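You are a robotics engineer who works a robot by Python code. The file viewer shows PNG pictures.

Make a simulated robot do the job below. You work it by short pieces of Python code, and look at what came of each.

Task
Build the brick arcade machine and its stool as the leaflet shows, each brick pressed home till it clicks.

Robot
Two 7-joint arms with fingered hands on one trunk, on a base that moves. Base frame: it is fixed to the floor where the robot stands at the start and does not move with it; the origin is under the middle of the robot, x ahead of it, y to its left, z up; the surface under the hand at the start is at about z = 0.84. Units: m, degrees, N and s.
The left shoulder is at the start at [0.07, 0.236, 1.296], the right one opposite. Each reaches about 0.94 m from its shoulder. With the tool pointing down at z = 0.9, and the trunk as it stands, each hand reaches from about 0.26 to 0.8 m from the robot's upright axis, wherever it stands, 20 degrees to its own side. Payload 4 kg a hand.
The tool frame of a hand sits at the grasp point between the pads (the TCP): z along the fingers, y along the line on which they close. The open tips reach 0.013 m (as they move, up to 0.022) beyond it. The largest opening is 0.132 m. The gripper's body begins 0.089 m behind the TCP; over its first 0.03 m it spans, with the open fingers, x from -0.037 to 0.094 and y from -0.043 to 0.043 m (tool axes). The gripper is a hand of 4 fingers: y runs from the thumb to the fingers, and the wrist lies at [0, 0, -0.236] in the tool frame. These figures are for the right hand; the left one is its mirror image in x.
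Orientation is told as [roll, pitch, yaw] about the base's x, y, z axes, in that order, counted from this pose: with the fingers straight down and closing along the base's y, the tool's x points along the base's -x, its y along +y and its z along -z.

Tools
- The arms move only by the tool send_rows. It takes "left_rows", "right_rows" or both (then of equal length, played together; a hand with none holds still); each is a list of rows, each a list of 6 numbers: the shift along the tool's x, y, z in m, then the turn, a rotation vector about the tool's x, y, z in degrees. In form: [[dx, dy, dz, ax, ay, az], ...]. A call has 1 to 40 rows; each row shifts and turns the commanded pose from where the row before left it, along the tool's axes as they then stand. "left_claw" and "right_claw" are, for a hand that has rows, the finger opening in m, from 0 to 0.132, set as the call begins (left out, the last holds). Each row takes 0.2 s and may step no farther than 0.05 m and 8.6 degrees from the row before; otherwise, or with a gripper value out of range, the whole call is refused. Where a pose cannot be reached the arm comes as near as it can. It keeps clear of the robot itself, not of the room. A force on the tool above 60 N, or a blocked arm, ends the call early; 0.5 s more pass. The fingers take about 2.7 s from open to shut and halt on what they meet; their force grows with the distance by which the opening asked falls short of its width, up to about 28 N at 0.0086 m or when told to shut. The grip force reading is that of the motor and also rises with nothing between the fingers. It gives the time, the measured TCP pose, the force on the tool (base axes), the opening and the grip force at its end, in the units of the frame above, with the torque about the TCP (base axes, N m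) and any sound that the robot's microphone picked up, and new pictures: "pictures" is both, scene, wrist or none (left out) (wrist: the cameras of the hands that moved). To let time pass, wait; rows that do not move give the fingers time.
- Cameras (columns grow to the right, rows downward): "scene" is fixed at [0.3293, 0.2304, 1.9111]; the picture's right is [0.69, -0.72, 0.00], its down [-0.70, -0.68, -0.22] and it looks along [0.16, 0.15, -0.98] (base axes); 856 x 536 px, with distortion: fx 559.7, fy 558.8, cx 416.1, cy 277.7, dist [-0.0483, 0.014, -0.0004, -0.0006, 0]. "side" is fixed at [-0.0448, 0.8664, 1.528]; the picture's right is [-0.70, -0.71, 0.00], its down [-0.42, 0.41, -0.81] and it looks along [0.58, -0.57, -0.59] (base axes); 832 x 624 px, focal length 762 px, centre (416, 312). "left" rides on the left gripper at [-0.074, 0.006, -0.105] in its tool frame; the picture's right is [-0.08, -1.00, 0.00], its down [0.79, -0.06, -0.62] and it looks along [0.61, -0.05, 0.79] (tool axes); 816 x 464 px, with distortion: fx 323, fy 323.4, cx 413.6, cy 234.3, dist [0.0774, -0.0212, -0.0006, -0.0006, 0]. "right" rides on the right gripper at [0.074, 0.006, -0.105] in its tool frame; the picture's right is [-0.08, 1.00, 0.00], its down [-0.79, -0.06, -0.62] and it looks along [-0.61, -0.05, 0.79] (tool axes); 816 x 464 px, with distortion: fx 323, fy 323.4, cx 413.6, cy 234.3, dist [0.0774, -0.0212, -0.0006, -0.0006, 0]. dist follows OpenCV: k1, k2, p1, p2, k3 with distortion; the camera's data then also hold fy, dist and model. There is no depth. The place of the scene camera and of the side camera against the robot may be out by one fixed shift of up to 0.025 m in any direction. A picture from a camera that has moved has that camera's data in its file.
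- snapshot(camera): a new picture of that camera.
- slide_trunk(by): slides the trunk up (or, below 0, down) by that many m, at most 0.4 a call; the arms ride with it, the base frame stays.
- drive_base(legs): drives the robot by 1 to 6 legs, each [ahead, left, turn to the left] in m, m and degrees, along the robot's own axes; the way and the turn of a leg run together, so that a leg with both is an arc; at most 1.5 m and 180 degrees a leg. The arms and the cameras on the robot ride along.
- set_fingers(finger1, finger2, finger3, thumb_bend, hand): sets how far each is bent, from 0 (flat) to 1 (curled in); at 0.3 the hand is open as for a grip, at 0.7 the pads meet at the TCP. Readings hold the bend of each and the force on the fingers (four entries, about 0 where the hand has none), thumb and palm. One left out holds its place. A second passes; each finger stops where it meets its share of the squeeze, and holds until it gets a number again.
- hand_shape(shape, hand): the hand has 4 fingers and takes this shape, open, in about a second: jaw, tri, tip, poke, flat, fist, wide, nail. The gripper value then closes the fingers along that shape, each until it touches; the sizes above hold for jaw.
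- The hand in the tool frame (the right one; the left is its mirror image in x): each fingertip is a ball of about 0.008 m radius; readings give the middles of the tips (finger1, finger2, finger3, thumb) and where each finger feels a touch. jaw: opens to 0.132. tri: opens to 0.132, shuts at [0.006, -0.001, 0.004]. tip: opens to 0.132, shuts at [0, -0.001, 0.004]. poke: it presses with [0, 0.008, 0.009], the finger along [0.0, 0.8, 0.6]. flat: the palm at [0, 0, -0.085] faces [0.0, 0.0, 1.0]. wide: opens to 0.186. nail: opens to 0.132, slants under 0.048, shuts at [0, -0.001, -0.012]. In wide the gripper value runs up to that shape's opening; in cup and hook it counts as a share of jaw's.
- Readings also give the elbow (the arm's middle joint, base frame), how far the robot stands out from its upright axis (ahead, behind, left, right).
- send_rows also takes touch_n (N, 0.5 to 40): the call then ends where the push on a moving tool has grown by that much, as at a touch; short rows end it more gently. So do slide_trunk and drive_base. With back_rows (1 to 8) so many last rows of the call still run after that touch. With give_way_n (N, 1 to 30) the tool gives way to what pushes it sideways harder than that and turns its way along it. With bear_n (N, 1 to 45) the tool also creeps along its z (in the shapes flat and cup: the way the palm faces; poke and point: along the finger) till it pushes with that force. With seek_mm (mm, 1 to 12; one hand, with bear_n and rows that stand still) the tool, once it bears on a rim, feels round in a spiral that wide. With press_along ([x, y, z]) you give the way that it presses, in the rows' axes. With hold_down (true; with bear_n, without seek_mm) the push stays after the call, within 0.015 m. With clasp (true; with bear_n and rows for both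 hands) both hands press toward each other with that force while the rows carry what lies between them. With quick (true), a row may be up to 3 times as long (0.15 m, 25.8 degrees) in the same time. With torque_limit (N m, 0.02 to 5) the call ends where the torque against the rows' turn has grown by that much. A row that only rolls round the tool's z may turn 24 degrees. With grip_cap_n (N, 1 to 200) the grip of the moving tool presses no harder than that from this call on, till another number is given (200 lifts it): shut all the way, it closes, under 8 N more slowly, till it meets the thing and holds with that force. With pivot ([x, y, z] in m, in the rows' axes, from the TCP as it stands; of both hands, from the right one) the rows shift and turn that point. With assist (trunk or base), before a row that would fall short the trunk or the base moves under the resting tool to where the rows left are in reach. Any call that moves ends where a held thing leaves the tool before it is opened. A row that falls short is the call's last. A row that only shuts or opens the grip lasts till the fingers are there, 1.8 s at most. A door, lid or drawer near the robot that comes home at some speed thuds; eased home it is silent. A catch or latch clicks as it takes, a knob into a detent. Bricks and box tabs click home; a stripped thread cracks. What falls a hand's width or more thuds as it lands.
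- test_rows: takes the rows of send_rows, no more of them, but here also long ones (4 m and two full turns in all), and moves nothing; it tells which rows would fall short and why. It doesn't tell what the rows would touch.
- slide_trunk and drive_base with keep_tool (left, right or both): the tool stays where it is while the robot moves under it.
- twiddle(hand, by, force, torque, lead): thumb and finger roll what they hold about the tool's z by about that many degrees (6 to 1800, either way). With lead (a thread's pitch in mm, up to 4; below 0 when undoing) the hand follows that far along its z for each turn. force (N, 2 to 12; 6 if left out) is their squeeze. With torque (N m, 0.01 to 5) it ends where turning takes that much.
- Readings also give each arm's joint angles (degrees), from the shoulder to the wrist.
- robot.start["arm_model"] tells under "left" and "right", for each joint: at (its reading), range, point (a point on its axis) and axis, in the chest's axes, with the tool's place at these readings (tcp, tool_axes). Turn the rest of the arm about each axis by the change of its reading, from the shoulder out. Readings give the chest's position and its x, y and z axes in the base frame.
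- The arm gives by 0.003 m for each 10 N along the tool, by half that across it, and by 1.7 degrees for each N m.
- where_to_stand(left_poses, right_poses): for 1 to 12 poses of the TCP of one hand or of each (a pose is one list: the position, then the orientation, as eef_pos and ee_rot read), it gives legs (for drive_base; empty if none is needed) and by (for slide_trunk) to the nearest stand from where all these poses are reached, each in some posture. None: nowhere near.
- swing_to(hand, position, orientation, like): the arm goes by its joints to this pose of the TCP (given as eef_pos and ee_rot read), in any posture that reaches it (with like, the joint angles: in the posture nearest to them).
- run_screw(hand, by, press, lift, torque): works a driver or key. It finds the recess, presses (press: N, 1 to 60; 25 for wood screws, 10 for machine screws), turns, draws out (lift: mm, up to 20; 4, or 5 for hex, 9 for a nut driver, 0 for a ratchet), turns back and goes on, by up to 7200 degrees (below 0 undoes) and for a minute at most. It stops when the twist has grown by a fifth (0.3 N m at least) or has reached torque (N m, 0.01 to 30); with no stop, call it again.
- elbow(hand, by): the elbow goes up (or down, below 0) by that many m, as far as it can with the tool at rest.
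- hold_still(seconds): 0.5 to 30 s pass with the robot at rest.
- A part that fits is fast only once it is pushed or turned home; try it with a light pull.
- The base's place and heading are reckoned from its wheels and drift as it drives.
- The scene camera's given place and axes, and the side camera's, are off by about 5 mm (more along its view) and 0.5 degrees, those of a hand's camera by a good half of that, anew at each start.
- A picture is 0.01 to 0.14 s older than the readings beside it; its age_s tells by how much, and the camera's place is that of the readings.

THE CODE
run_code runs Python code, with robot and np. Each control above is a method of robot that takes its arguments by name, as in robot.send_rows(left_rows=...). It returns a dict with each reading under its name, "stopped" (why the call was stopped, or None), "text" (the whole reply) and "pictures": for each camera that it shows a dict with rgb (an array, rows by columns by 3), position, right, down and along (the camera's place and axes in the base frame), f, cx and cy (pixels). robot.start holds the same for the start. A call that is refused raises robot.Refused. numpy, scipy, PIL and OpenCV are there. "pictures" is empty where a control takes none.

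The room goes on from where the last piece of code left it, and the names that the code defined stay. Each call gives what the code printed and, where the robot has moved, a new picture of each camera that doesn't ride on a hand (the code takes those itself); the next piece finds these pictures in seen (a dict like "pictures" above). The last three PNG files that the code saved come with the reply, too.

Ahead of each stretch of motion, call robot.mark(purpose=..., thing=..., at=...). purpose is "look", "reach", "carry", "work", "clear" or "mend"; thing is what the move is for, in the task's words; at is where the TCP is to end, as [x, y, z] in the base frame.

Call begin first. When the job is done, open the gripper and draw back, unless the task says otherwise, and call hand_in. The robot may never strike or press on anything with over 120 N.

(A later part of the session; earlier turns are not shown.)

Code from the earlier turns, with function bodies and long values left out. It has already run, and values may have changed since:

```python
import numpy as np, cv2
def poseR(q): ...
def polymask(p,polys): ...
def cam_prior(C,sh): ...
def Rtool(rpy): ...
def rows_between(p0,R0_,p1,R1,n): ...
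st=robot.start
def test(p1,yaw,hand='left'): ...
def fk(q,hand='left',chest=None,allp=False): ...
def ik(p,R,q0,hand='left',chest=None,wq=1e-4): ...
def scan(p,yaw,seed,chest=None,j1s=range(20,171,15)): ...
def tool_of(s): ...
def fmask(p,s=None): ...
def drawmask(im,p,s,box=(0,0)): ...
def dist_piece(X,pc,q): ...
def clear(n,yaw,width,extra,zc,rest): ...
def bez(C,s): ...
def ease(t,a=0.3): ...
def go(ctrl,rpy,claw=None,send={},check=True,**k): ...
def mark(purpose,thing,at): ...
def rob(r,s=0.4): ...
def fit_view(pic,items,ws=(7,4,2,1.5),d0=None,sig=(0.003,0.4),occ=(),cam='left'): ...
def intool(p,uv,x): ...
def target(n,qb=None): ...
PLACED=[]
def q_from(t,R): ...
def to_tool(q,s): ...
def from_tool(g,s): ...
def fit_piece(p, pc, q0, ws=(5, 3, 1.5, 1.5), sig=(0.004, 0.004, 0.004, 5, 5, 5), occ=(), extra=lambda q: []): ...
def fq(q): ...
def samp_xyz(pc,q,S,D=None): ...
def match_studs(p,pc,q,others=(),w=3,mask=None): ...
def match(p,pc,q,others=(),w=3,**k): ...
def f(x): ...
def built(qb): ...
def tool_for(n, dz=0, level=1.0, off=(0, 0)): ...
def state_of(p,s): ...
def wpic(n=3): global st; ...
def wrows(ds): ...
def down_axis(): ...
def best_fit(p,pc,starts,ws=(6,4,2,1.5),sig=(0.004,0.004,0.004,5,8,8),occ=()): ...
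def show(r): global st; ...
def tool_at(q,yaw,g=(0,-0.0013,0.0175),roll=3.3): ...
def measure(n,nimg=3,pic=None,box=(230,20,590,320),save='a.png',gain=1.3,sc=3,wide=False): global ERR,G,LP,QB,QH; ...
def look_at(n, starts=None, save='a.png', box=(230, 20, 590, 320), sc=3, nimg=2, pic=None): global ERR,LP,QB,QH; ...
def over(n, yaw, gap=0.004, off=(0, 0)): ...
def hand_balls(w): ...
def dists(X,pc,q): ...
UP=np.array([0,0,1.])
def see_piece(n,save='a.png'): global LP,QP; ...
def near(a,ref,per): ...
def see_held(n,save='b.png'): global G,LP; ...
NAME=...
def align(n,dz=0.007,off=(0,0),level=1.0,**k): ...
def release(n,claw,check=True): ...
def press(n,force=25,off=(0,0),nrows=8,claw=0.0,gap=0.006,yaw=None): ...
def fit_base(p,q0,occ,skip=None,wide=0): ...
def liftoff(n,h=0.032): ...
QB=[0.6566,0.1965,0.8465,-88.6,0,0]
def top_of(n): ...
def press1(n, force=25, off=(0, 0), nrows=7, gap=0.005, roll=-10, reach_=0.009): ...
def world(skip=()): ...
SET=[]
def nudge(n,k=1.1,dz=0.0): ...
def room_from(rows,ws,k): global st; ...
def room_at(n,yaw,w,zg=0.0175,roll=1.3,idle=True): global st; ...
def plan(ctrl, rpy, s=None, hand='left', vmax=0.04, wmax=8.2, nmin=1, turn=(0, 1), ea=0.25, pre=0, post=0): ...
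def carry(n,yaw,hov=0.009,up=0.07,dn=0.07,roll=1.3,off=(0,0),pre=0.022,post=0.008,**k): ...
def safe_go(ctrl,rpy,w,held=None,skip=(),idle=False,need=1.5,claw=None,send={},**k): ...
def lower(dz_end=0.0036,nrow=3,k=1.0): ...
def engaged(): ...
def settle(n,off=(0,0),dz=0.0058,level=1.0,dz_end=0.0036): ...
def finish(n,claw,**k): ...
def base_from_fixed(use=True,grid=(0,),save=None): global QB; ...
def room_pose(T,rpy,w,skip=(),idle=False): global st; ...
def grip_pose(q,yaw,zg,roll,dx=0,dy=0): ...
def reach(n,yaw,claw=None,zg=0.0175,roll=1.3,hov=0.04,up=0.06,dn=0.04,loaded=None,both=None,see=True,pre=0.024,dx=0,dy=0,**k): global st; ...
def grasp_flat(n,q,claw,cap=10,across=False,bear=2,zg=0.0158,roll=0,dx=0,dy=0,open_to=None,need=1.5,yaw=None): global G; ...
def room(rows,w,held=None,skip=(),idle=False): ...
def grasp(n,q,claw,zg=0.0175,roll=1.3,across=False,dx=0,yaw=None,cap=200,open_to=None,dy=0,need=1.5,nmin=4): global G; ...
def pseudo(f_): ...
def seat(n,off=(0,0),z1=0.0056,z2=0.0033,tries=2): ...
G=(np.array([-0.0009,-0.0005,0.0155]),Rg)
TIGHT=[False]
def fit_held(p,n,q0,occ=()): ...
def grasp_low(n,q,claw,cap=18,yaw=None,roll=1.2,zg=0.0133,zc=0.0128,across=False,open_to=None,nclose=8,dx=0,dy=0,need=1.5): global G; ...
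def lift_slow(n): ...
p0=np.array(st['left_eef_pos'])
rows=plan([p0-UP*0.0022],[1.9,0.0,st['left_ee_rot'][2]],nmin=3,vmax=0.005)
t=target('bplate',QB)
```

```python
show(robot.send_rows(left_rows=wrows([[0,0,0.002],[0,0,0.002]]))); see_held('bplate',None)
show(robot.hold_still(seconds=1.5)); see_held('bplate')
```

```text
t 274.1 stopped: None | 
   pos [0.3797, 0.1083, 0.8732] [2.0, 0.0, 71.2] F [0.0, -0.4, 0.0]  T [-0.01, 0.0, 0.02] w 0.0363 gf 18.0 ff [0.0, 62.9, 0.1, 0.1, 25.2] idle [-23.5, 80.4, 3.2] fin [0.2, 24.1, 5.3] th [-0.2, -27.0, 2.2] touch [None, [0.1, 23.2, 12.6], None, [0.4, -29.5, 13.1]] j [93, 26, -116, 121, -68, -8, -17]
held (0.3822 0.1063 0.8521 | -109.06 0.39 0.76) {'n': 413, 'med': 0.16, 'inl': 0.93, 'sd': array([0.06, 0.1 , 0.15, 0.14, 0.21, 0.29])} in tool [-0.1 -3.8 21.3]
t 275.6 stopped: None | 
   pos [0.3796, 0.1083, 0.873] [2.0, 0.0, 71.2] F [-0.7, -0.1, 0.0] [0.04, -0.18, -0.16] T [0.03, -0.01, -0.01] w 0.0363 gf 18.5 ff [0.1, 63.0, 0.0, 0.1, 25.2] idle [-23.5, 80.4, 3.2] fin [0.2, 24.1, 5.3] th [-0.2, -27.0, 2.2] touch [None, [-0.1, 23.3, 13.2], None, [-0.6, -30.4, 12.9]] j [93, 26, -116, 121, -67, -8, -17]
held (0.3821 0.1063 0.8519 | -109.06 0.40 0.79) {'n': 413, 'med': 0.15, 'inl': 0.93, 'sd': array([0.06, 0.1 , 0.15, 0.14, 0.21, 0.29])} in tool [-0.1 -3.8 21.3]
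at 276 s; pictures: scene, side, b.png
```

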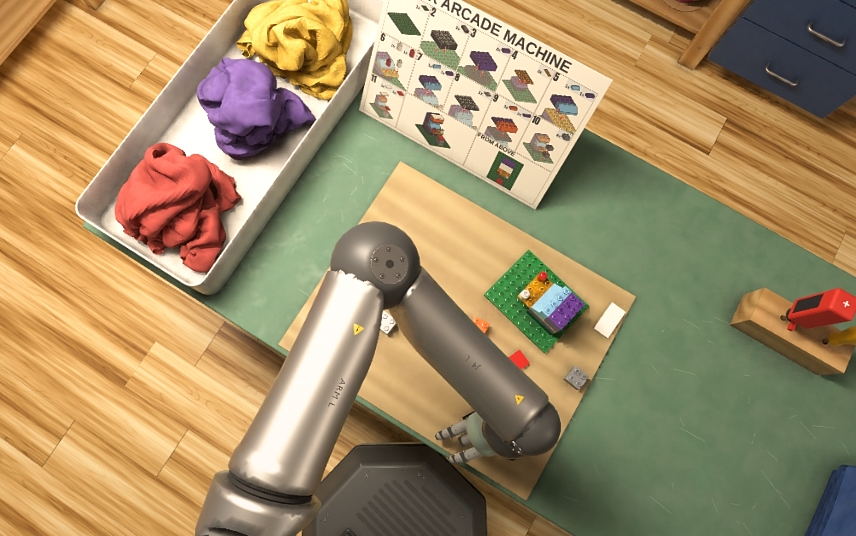

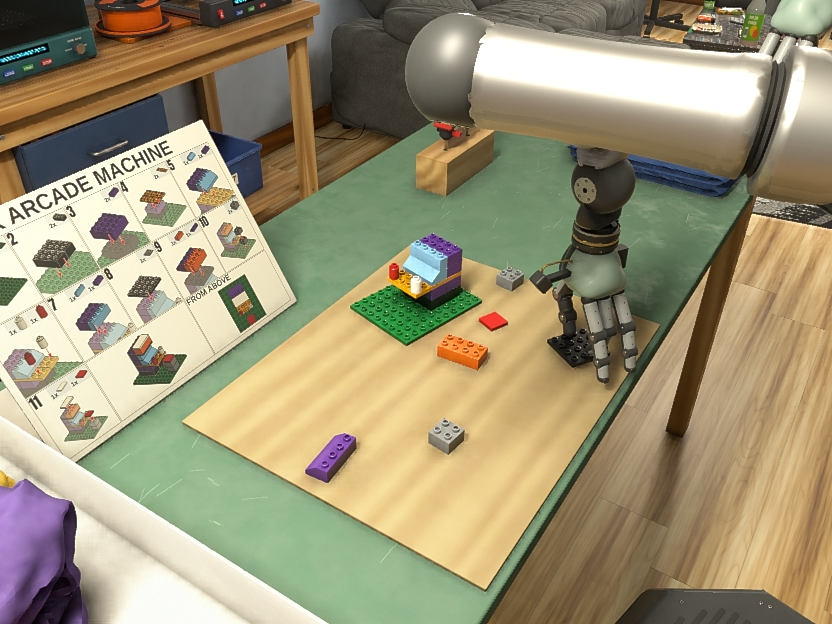

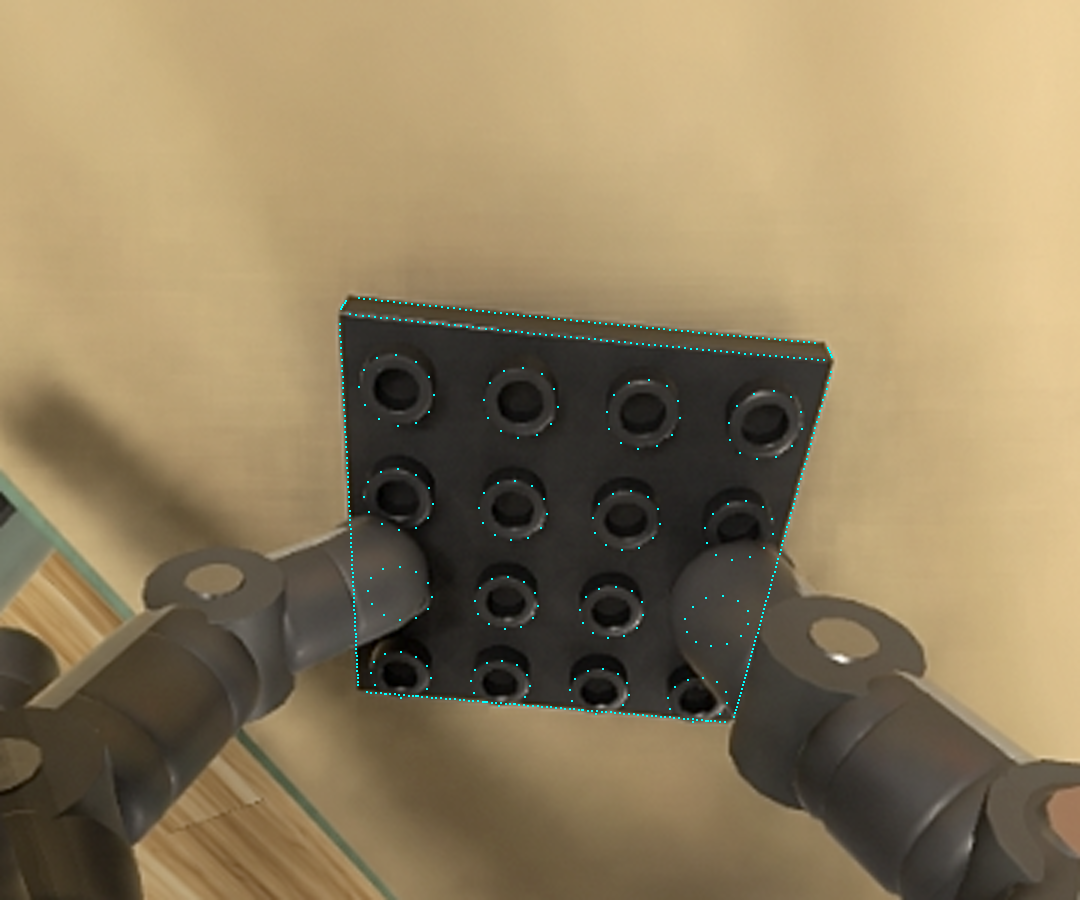

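```python
a=tool_for('bplate',0.005); print(a)
carry('bplate',88.8,hov=0.009,up=0.115,dn=0.05,roll=float(a[1][0]),pre=0.015,vmax=0.03)
```

```text
(array([0.6182, 0.16  , 0.9632]), array([ 1.1585,  0.1571, 89.0775]))
room [(4.8, 'purD', 'row16.0', 'ball34'), (4.9, 'blue', 'row16.0', 'ball28')]
t 279.1 stopped: None | 
   pos [0.6179, 0.1602, 0.9672] [1.3, -0.2, 89.1] F [0.3, -0.2, -0.4]  T [-0.01, 0.02, -0.01] w 0.0363 gf 17.6 ff [0.0, 41.5, 0.0, 0.1, 21.1] idle [-23.5, 80.4, 3.2] fin [0.2, 24.1, 5.3] th [0.0, -27.9, 3.0] touch [None, [-0.2, 22.7, 12.9], None, [0.3, -30.6, 12.4]] j [104, 20, -119, 75, -71, 19, -36]
   rows 16 err mm [-0.3  0.3  0. ]
base (0.6213 0.1915 0.8477 | -91.38 -0.02 -0.04) n737 med0.10 inl0.99 | held n411 med0.18 inl0.90 sd [0.06, 0.11, 0.16, 0.14, 0.2, 0.32]
>> held-target mm [-0.38  0.54  9.78] yaw 0.14 tilt [0.63 0.17] | in tool mm [-0.1 -3.9 21.5]
at 279 s; pictures: scene, side, a.png
```

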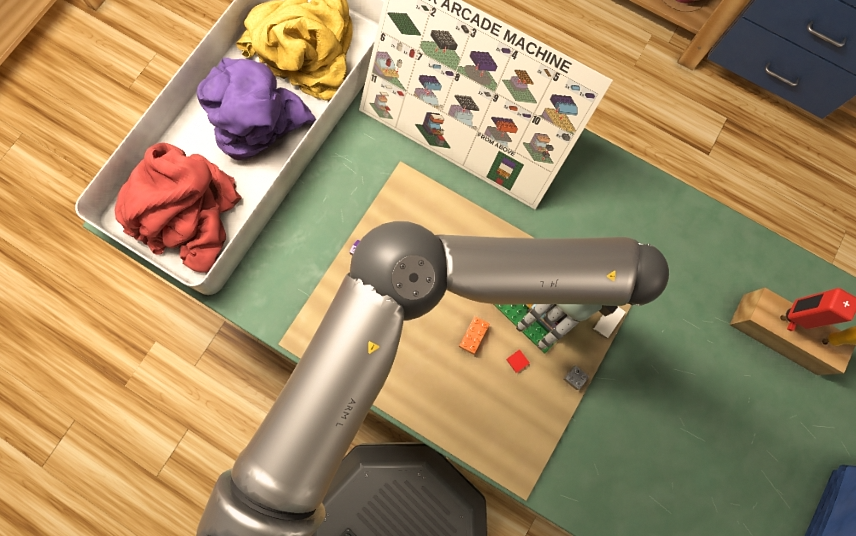

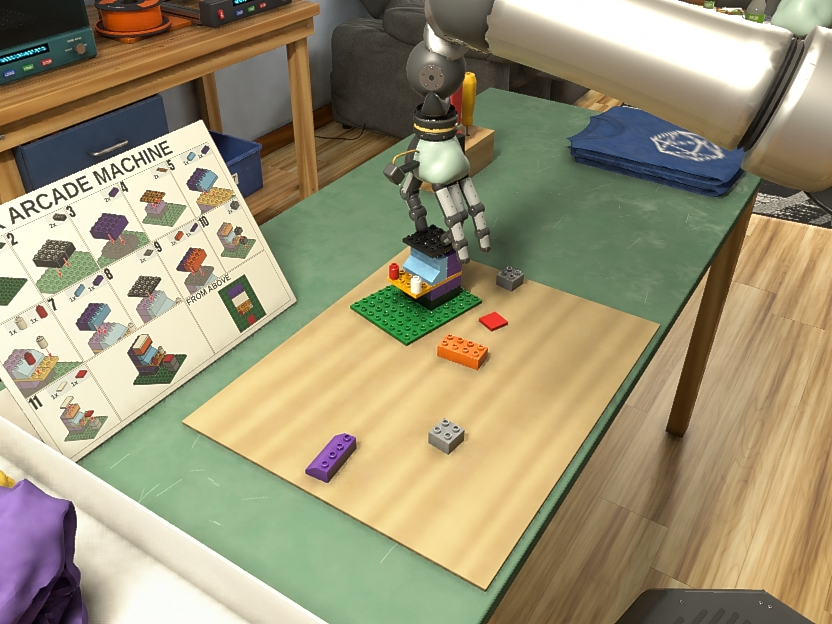

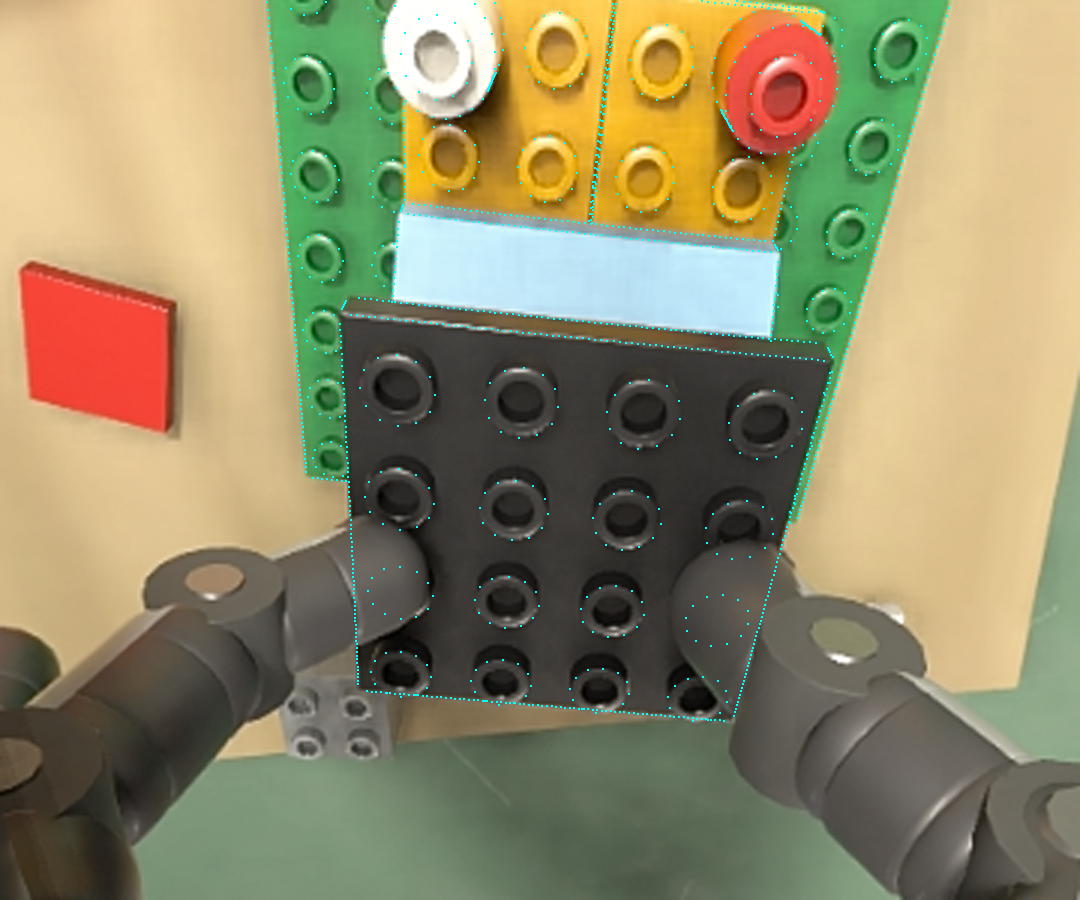

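```python
TIGHT[0]=True; seat('bplate')
```

```text
t 280.0 stopped: None | 
   pos [0.6212, 0.1609, 0.9637] [1.2, -0.2, 89.1] F [-0.3, -0.1, -0.1]  T [-0.04, 0.02, 0.0] w 0.0363 gf 17.8 ff [0.0, 41.3, 0.1, 0.1, 21.0] idle [-23.5, 80.4, 3.2] fin [0.2, 24.1, 5.3] th [0.0, -27.9, 3.0] touch [None, [0.3, 22.8, 13.2], None, [0.2, -31.7, 13.4]] j [104, 20, -119, 75, -70, 19, -36]
base (0.6219 0.1924 0.8468 | -91.26 -0.04 0.01) n779 med0.11 inl0.96 | held n405 med0.18 inl0.91 sd [0.06, 0.11, 0.16, 0.14, 0.2, 0.3]
>> held-target mm [1.58 0.29 6.49] yaw 0.12 tilt [ 0.7  -0.15] | in tool mm [-0.2 -3.9 21.3]
t 280.8 stopped: None | 
   pos [0.6181, 0.1598, 0.9618] [1.2, -0.2, 89.1] F [0.5, -0.3, 0.7]  T [-0.03, -0.07, -0.01] w 0.0363 gf 18.3 ff [0.0, 40.3, 0.0, 0.0, 21.4] idle [-23.5, 80.4, 3.2] fin [0.2, 24.1, 5.3] th [0.0, -27.9, 3.0] touch [None, [-0.3, 22.6, 12.8], None, [-0.3, -30.5, 13.2]] j [103, 20, -119, 75, -70, 19, -36]
base (0.6214 0.1923 0.8472 | -91.22 0.03 0.01) n768 med0.11 inl0.99 | held n400 med0.17 inl0.91 sd [0.06, 0.11, 0.16, 0.14, 0.19, 0.3]
>> held-target mm [ 0.01 -0.14  3.84] yaw 0.10 tilt [0.28 0.06] | in tool mm [-0.1 -3.9 21.5]
engaged True
at 281 s; pictures: scene, side, a.png
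```

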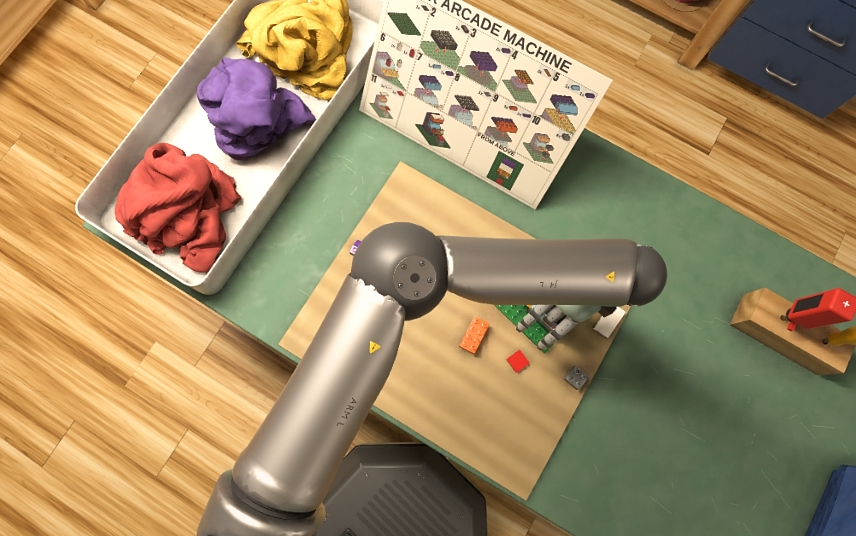

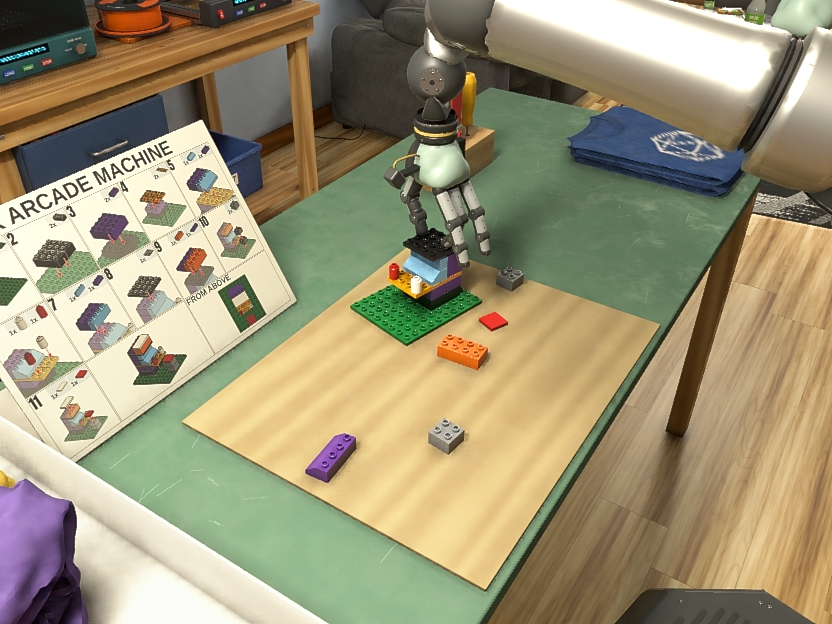

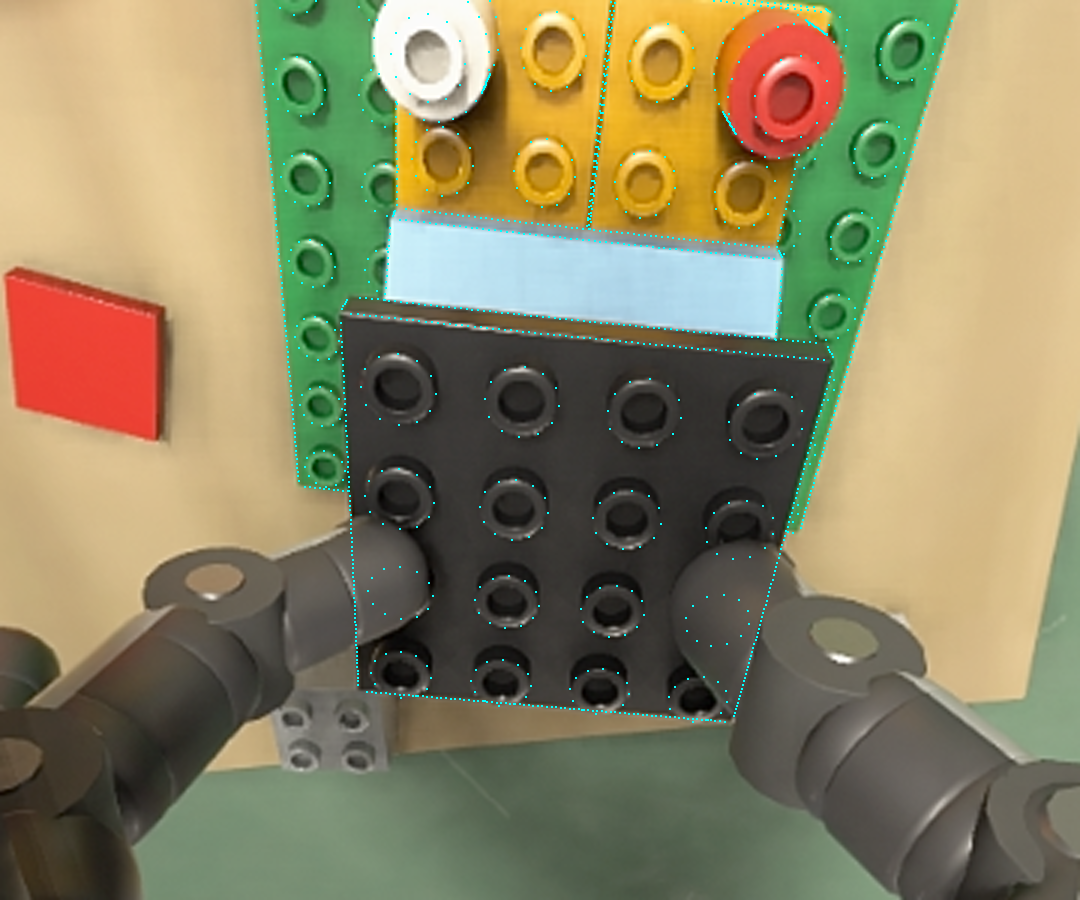

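```python
release('bplate',0.078); SET.append('bplate'); print(engaged())
```

```text
t 281.8 stopped: None | 
   pos [0.6179, 0.1588, 0.961] [1.2, -0.2, 89.1] F [-0.4, 0.1, -0.1] [-0.32, 0.02, 0.95] T [-0.01, -0.01, 0.02] w 0.0776 gf 0.1 ff [0.0, 0.1, 0.1, 0.0, 0.1] idle [-23.0, 101.0, -11.4] fin [-0.3, 47.4, 5.1] th [0.3, -50.8, 4.1] touch  j [103, 20, -119, 75, -70, 19, -36]
base (0.6211 0.1926 0.8484 | -91.29 -0.02 0.07) n788 med0.10 inl0.98 | piece n504 med0.13 inl0.93 sd [0.03, 0.09, 0.13, 0.1, 0.19, 0.23]
>> piece-target mm [ 0.03 -0.08  3.76] ang [-0.01 -0.09  0.72] in tool [-0.2 -3.7 20.7]
True
at 282 s; pictures: scene, side, b.png
```

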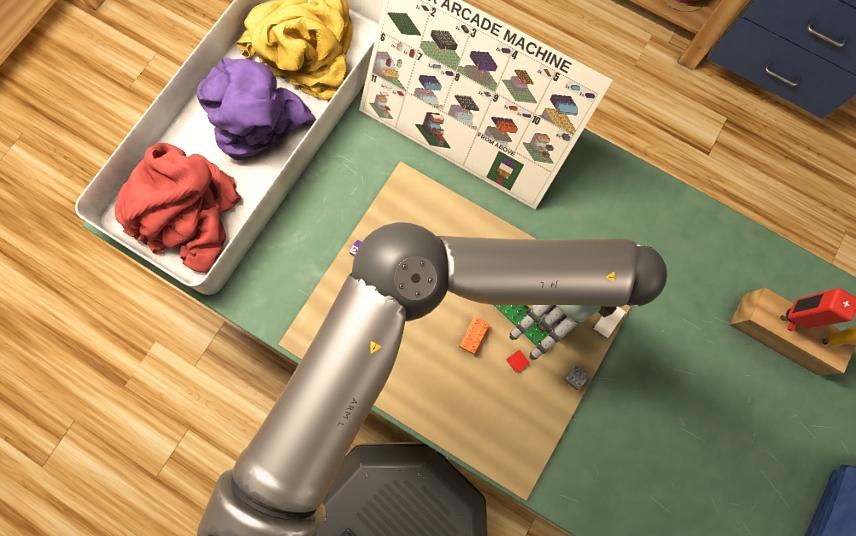

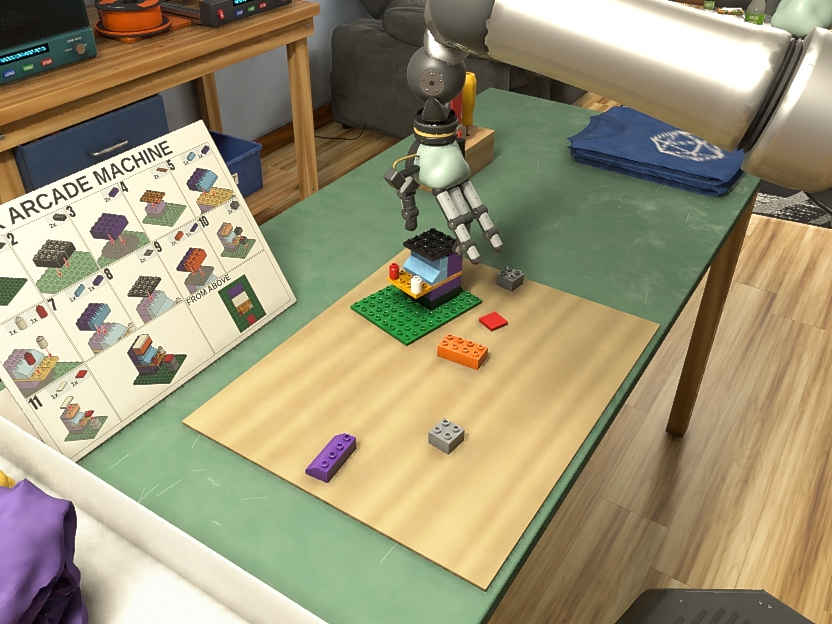

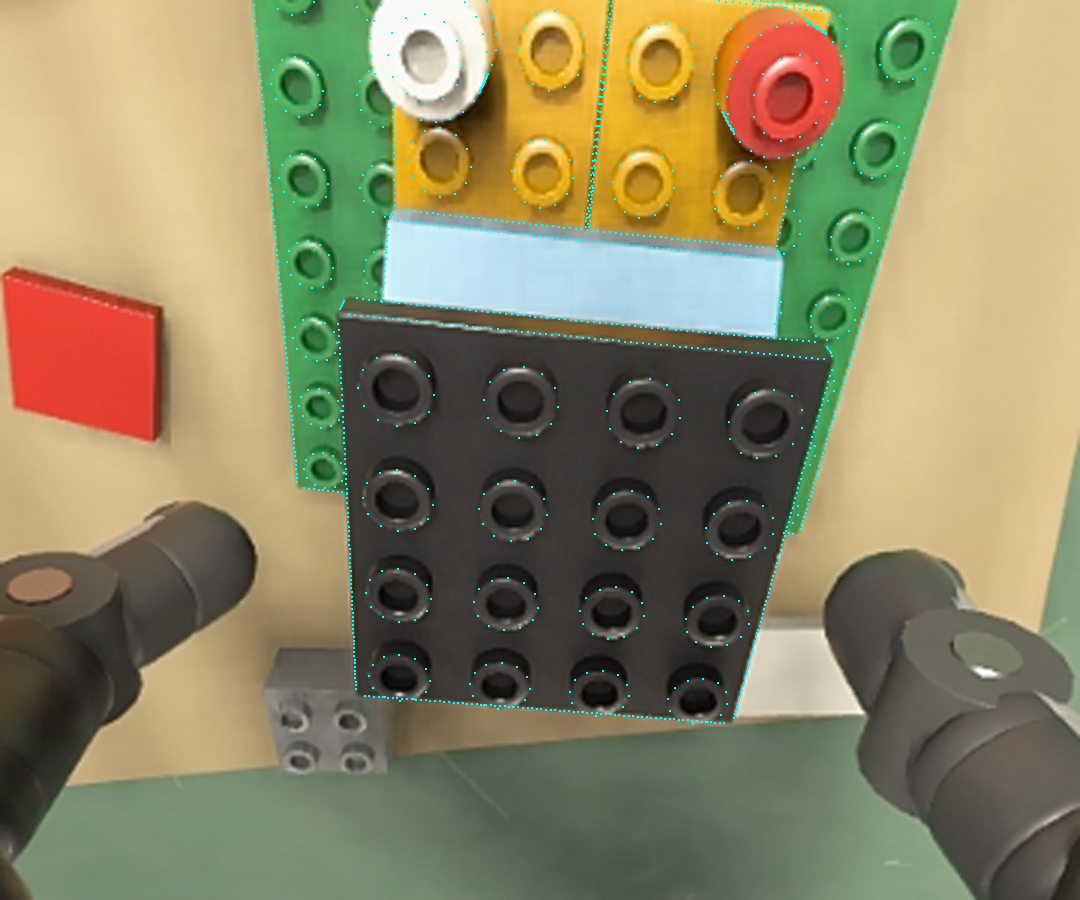

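```python
ok=press1('bplate',force=38,off=(0.007,0),roll=-2,nrows=8); print(ok)
```

```text
room [(5.7, 'bplate', 'row0.2', 'ball3'), (12.3, 'blue', 'row0.2', 'ball3')]
t 283.3 stopped: None | 
   pos [0.669, 0.1523, 0.9688] [-1.9, 0.0, 89.1] F [-1.0, 0.2, 0.4]  T [-0.02, -0.01, -0.03] w 0.0785 gf 0.1 ff [0.0, 0.1, 0.0, 0.0, 0.0] idle [-23.0, 101.0, -11.4] fin [-0.3, 47.4, 5.1] th [0.6, -49.3, 4.2] touch  j [102, 14, -121, 62, -69, 22, -41]
   rows 5 err mm [ 1.4 -0.6 -4.3]
t 285.4 stopped: None | heard: click
   pos [0.6689, 0.1534, 0.9552] [-0.1, 0.3, 89.2] F [2.2, 5.5, 39.4] [1.75, 2.69, 22.01] T [0.12, 1.8, -0.28] w 0.0769 gf 0.1 ff [0.1, 40.7, 0.0, 0.0, 0.0] idle [-23.0, 101.0, -11.4] fin [-0.5, 46.1, 5.0] th [0.6, -49.3, 4.2] touch [None, [-1.4, 47.4, 11.5], None, None] j [100, 11, -122, 56, -69, 25, -44]
base (0.6219 0.1924 0.8481 | -91.25 0.04 -0.08) n883 med0.16 inl0.90 | piece n369 med0.21 inl0.89 sd [0.11, 0.12, 0.19, 0.13, 0.23, 0.24]
>> piece-target mm [-0.1  -0.28 -0.34] ang [-0.08  0.2   0.06] in tool [-5.8 47.8 19.4]
True
at 285 s; pictures: scene, side, a.png
```

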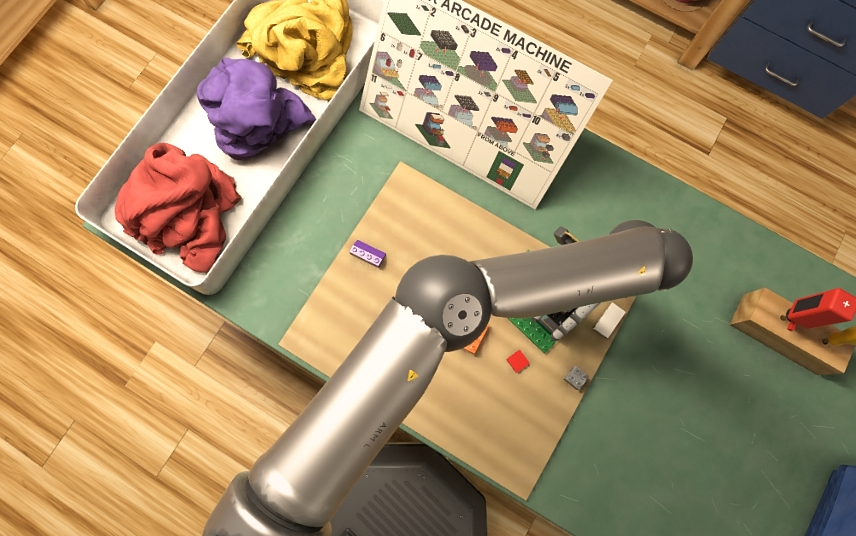

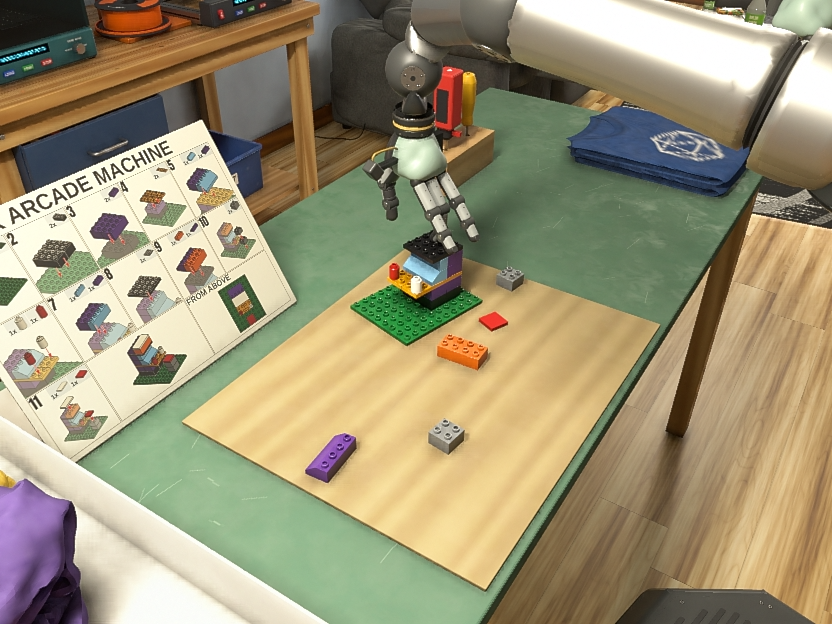

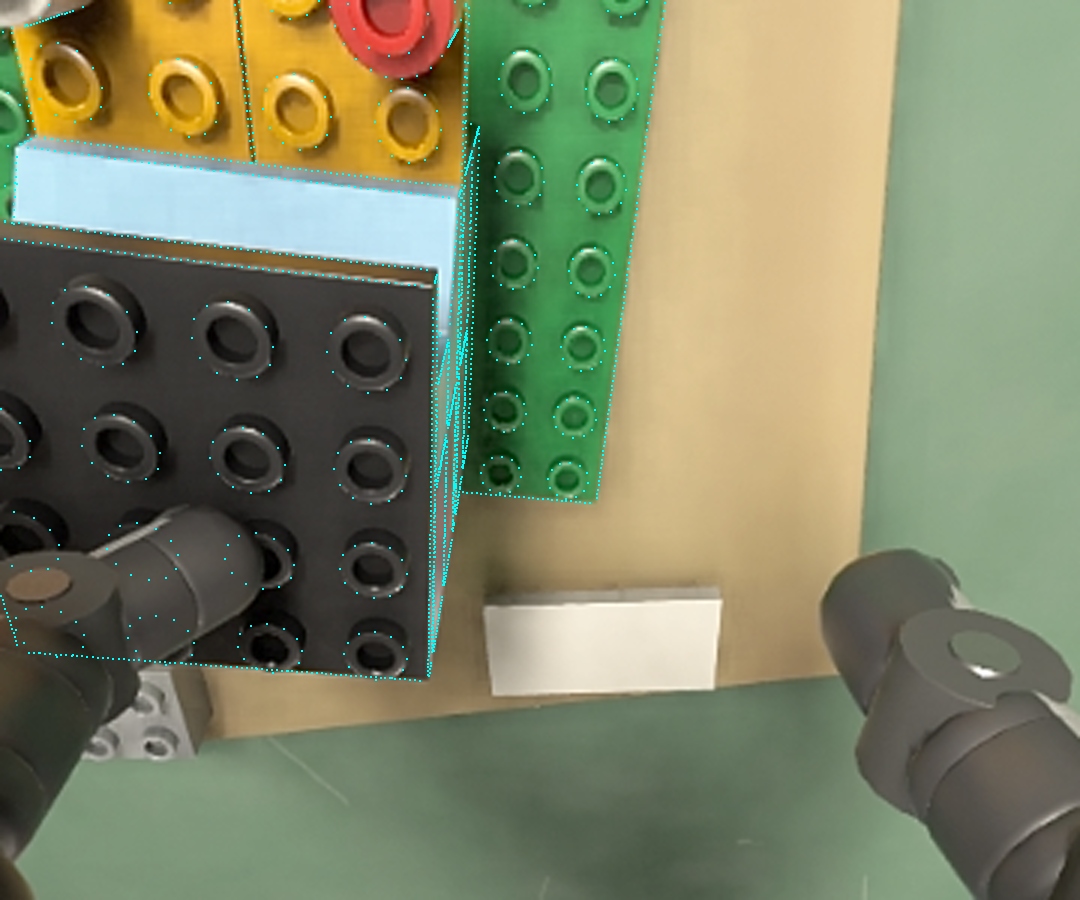

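```python
PLACED.append('bplate'); TIGHT[0]=False
print(room_at('orange',106.0,0.078))
q=reach('orange',106.0,loaded=(0.017,-2),up=0.045,dn=0.11,hov=0.04,pre=0.026)
base_from_fixed()
```

```text
[(np.float64(15.4), 'base', 'row0.2', 'ball3'), (np.float64(39.2), 'yelB', 'row0.2', 'ball5'), (np.float64(41.4), 'white', 'row0.2', 'ball5')]
room after row 3 [(23.7, 'orange', 'row7.0', 'ball3'), (27.0, 'bplate', 'row2.8', 'ball3')]
t 288.0 stopped: None | 
   pos [0.4872, 0.2321, 0.899] [1.4, 0.4, 105.8] F [-0.4, -0.7, -0.5]  T [-0.02, 0.01, 0.03] w 0.0812 gf 0.0 ff [0.1, 0.0, 0.0, 0.1, 0.1] idle [-23.0, 101.0, -11.4] fin [0.0, 47.3, 4.7] th [0.6, -49.3, 4.2] touch  j [100, 42, -120, 107, -65, 2, -11]
   rows 11 err mm [-0.7 -1.2 -4.8]
piece orange (0.4870 0.2331 0.8465 | -163.98 -0.11 -0.03) moved mm [-1.  -0.2  0.2] yaw -0.02 {'n': 306, 'med': 0.11, 'inl': 1.0, 'sd': array([0.07, 0.12, 0.21, 0.15, 0.13, 0.14])}
   scene (0.6205 0.1910 0.8468 | -91.33) 230 0.94 0.17
   side (0.6202 0.1915 0.8468 | -91.73) 341 0.83 0.19
   scene (0.6205 0.1910 0.8468 | -91.32) 235 0.94 0.16
   side (0.6202 0.1915 0.8468 | -91.73) 341 0.82 0.18
at 288 s; pictures: scene, side, a.png
```

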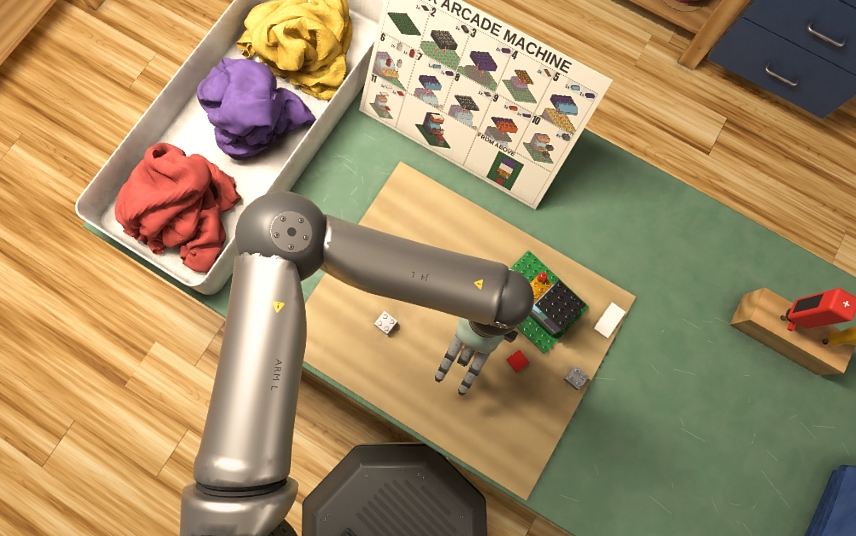

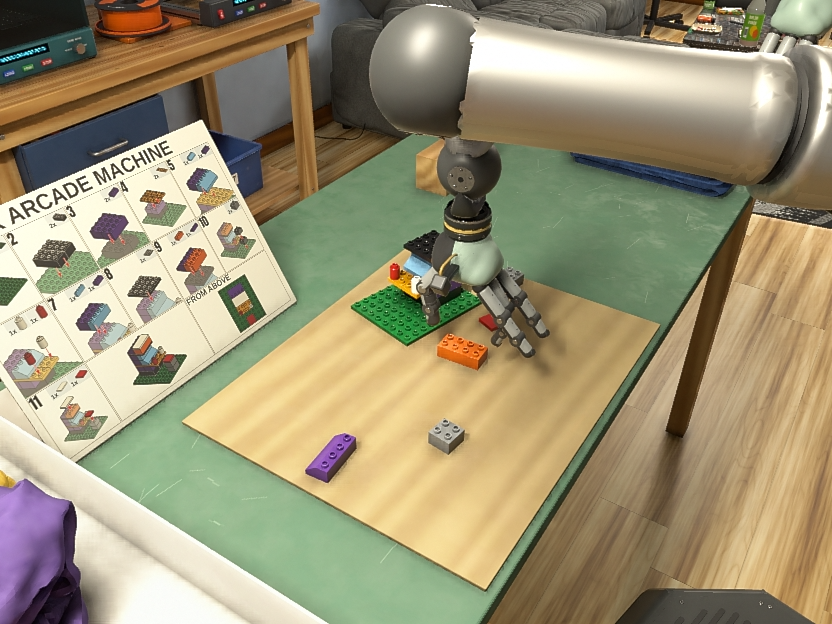

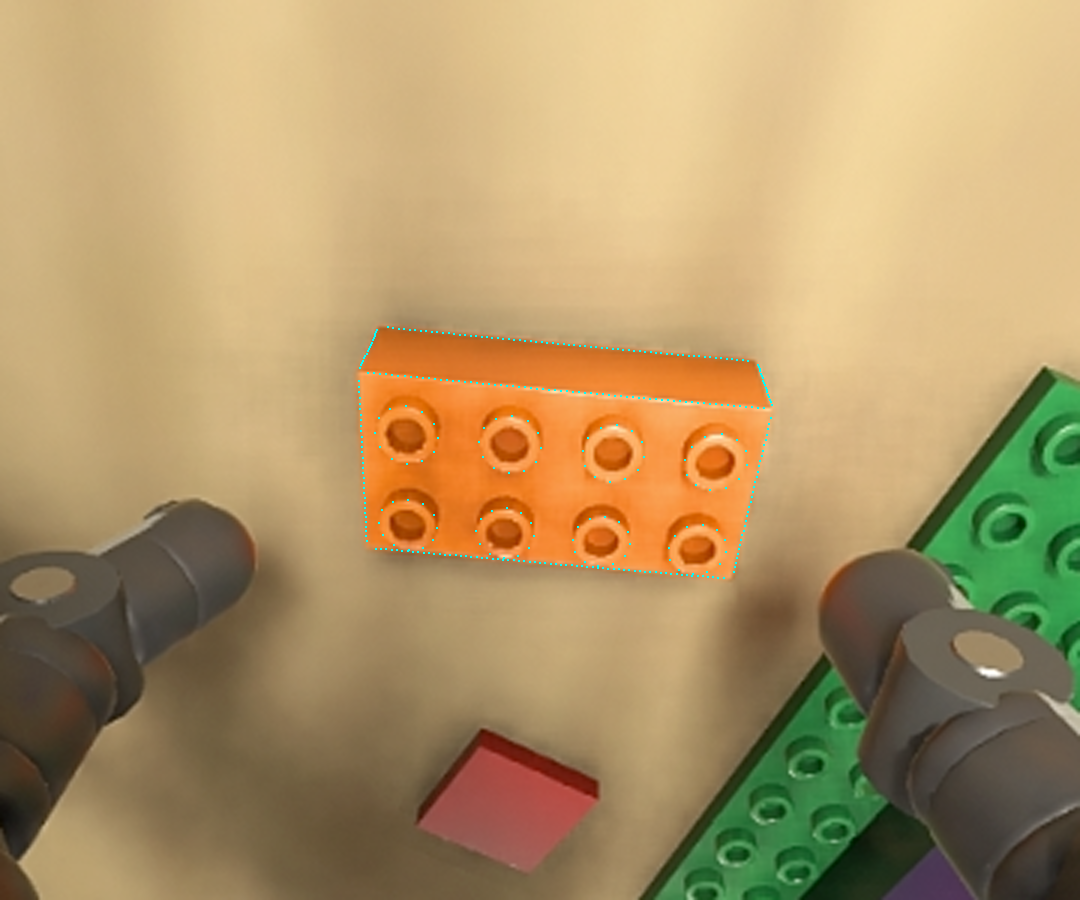

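```python
grasp('orange',q,0.042)
assert abs(st['left_gripper_width']-0.0563)<0.003 and abs(G[0][0])<0.004
TIGHT[0]=True
carry('orange',88.7,up=0.15,dn=0.055,pre=0.03,need=4)
```

```text
room [(14.9, 'base', 'row4.0', 'ball3'), (40.0, 'yelB', 'row4.0', 'ball5')]
t 289.7 stopped: None | 
   pos [0.4898, 0.2318, 0.8641] [1.1, 0.1, 106.0] F [-0.5, 0.2, 0.4]  T [0.01, 0.0, 0.0] w 0.0812 gf 0.0 ff [0.0, 0.0, 0.0, 0.0, 0.0] idle [-23.0, 101.0, -11.4] fin [0.0, 47.3, 4.7] th [0.6, -49.3, 4.2] touch  j [96, 40, -121, 104, -62, -1, -12]
   rows 4 err mm [ 2.9 -1.2  0. ]
t 291.2 stopped: None | 
   pos [0.4901, 0.2322, 0.8644] [1.1, 0.1, 106.0] F [-0.6, -0.4, -0.1] [0.04, -0.08, 0.11] T [0.01, 0.02, -0.01] w 0.0565 gf 28.5 ff [0.1, 26.7, 0.0, 0.1, 26.7] idle [-23.0, 90.7, -1.3] fin [0.8, 35.1, 5.3] th [0.0, -38.6, 2.9] touch [None, [-0.4, 31.3, 5.1], None, [0.0, -32.7, 3.1]] j [96, 41, -121, 104, -62, -1, -12]
held (0.4902 0.2345 0.8478 | -164.06 -0.56 0.29) {'n': 292, 'med': 0.16, 'inl': 0.99, 'sd': array([0.1 , 0.13, 0.16, 0.22, 0.23, 0.32])} in tool [-0.5 -1.7 16.7]
room [(4.2, 'bplate', 'row10.0', 'ball20'), (10.9, 'blue', 'row10.0', 'ball21')]
t 293.7 stopped: None | 
   pos [0.6209, 0.1744, 0.9683] [1.3, -0.1, 88.9] F [-0.3, 0.5, -0.1]  T [-0.01, 0.02, -0.01] w 0.0564 gf 27.9 ff [0.0, 26.6, 0.0, 0.0, 26.7] idle [-23.5, 84.5, 2.1] fin [0.8, 35.1, 5.3] th [0.0, -38.6, 2.9] touch [None, [0.5, 30.8, 5.5], None, [-0.3, -32.1, 2.6]] j [104, 21, -119, 75, -71, 20, -38]
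   rows 10 err mm [ 0.7 -1.4 -1.5]
base (0.6213 0.1918 0.8467 | -91.47 0.14 -0.03) n1020 med0.11 inl0.95 | held n288 med0.17 inl0.97 sd [0.08, 0.13, 0.16, 0.21, 0.24, 0.29]
>> held-target mm [ 0.73 -0.46 10.15] yaw 0.05 tilt [-0.33  0.74] | in tool mm [-0.7 -1.6 16.6]
at 294 s; pictures: scene, side, b.png, a.png
```

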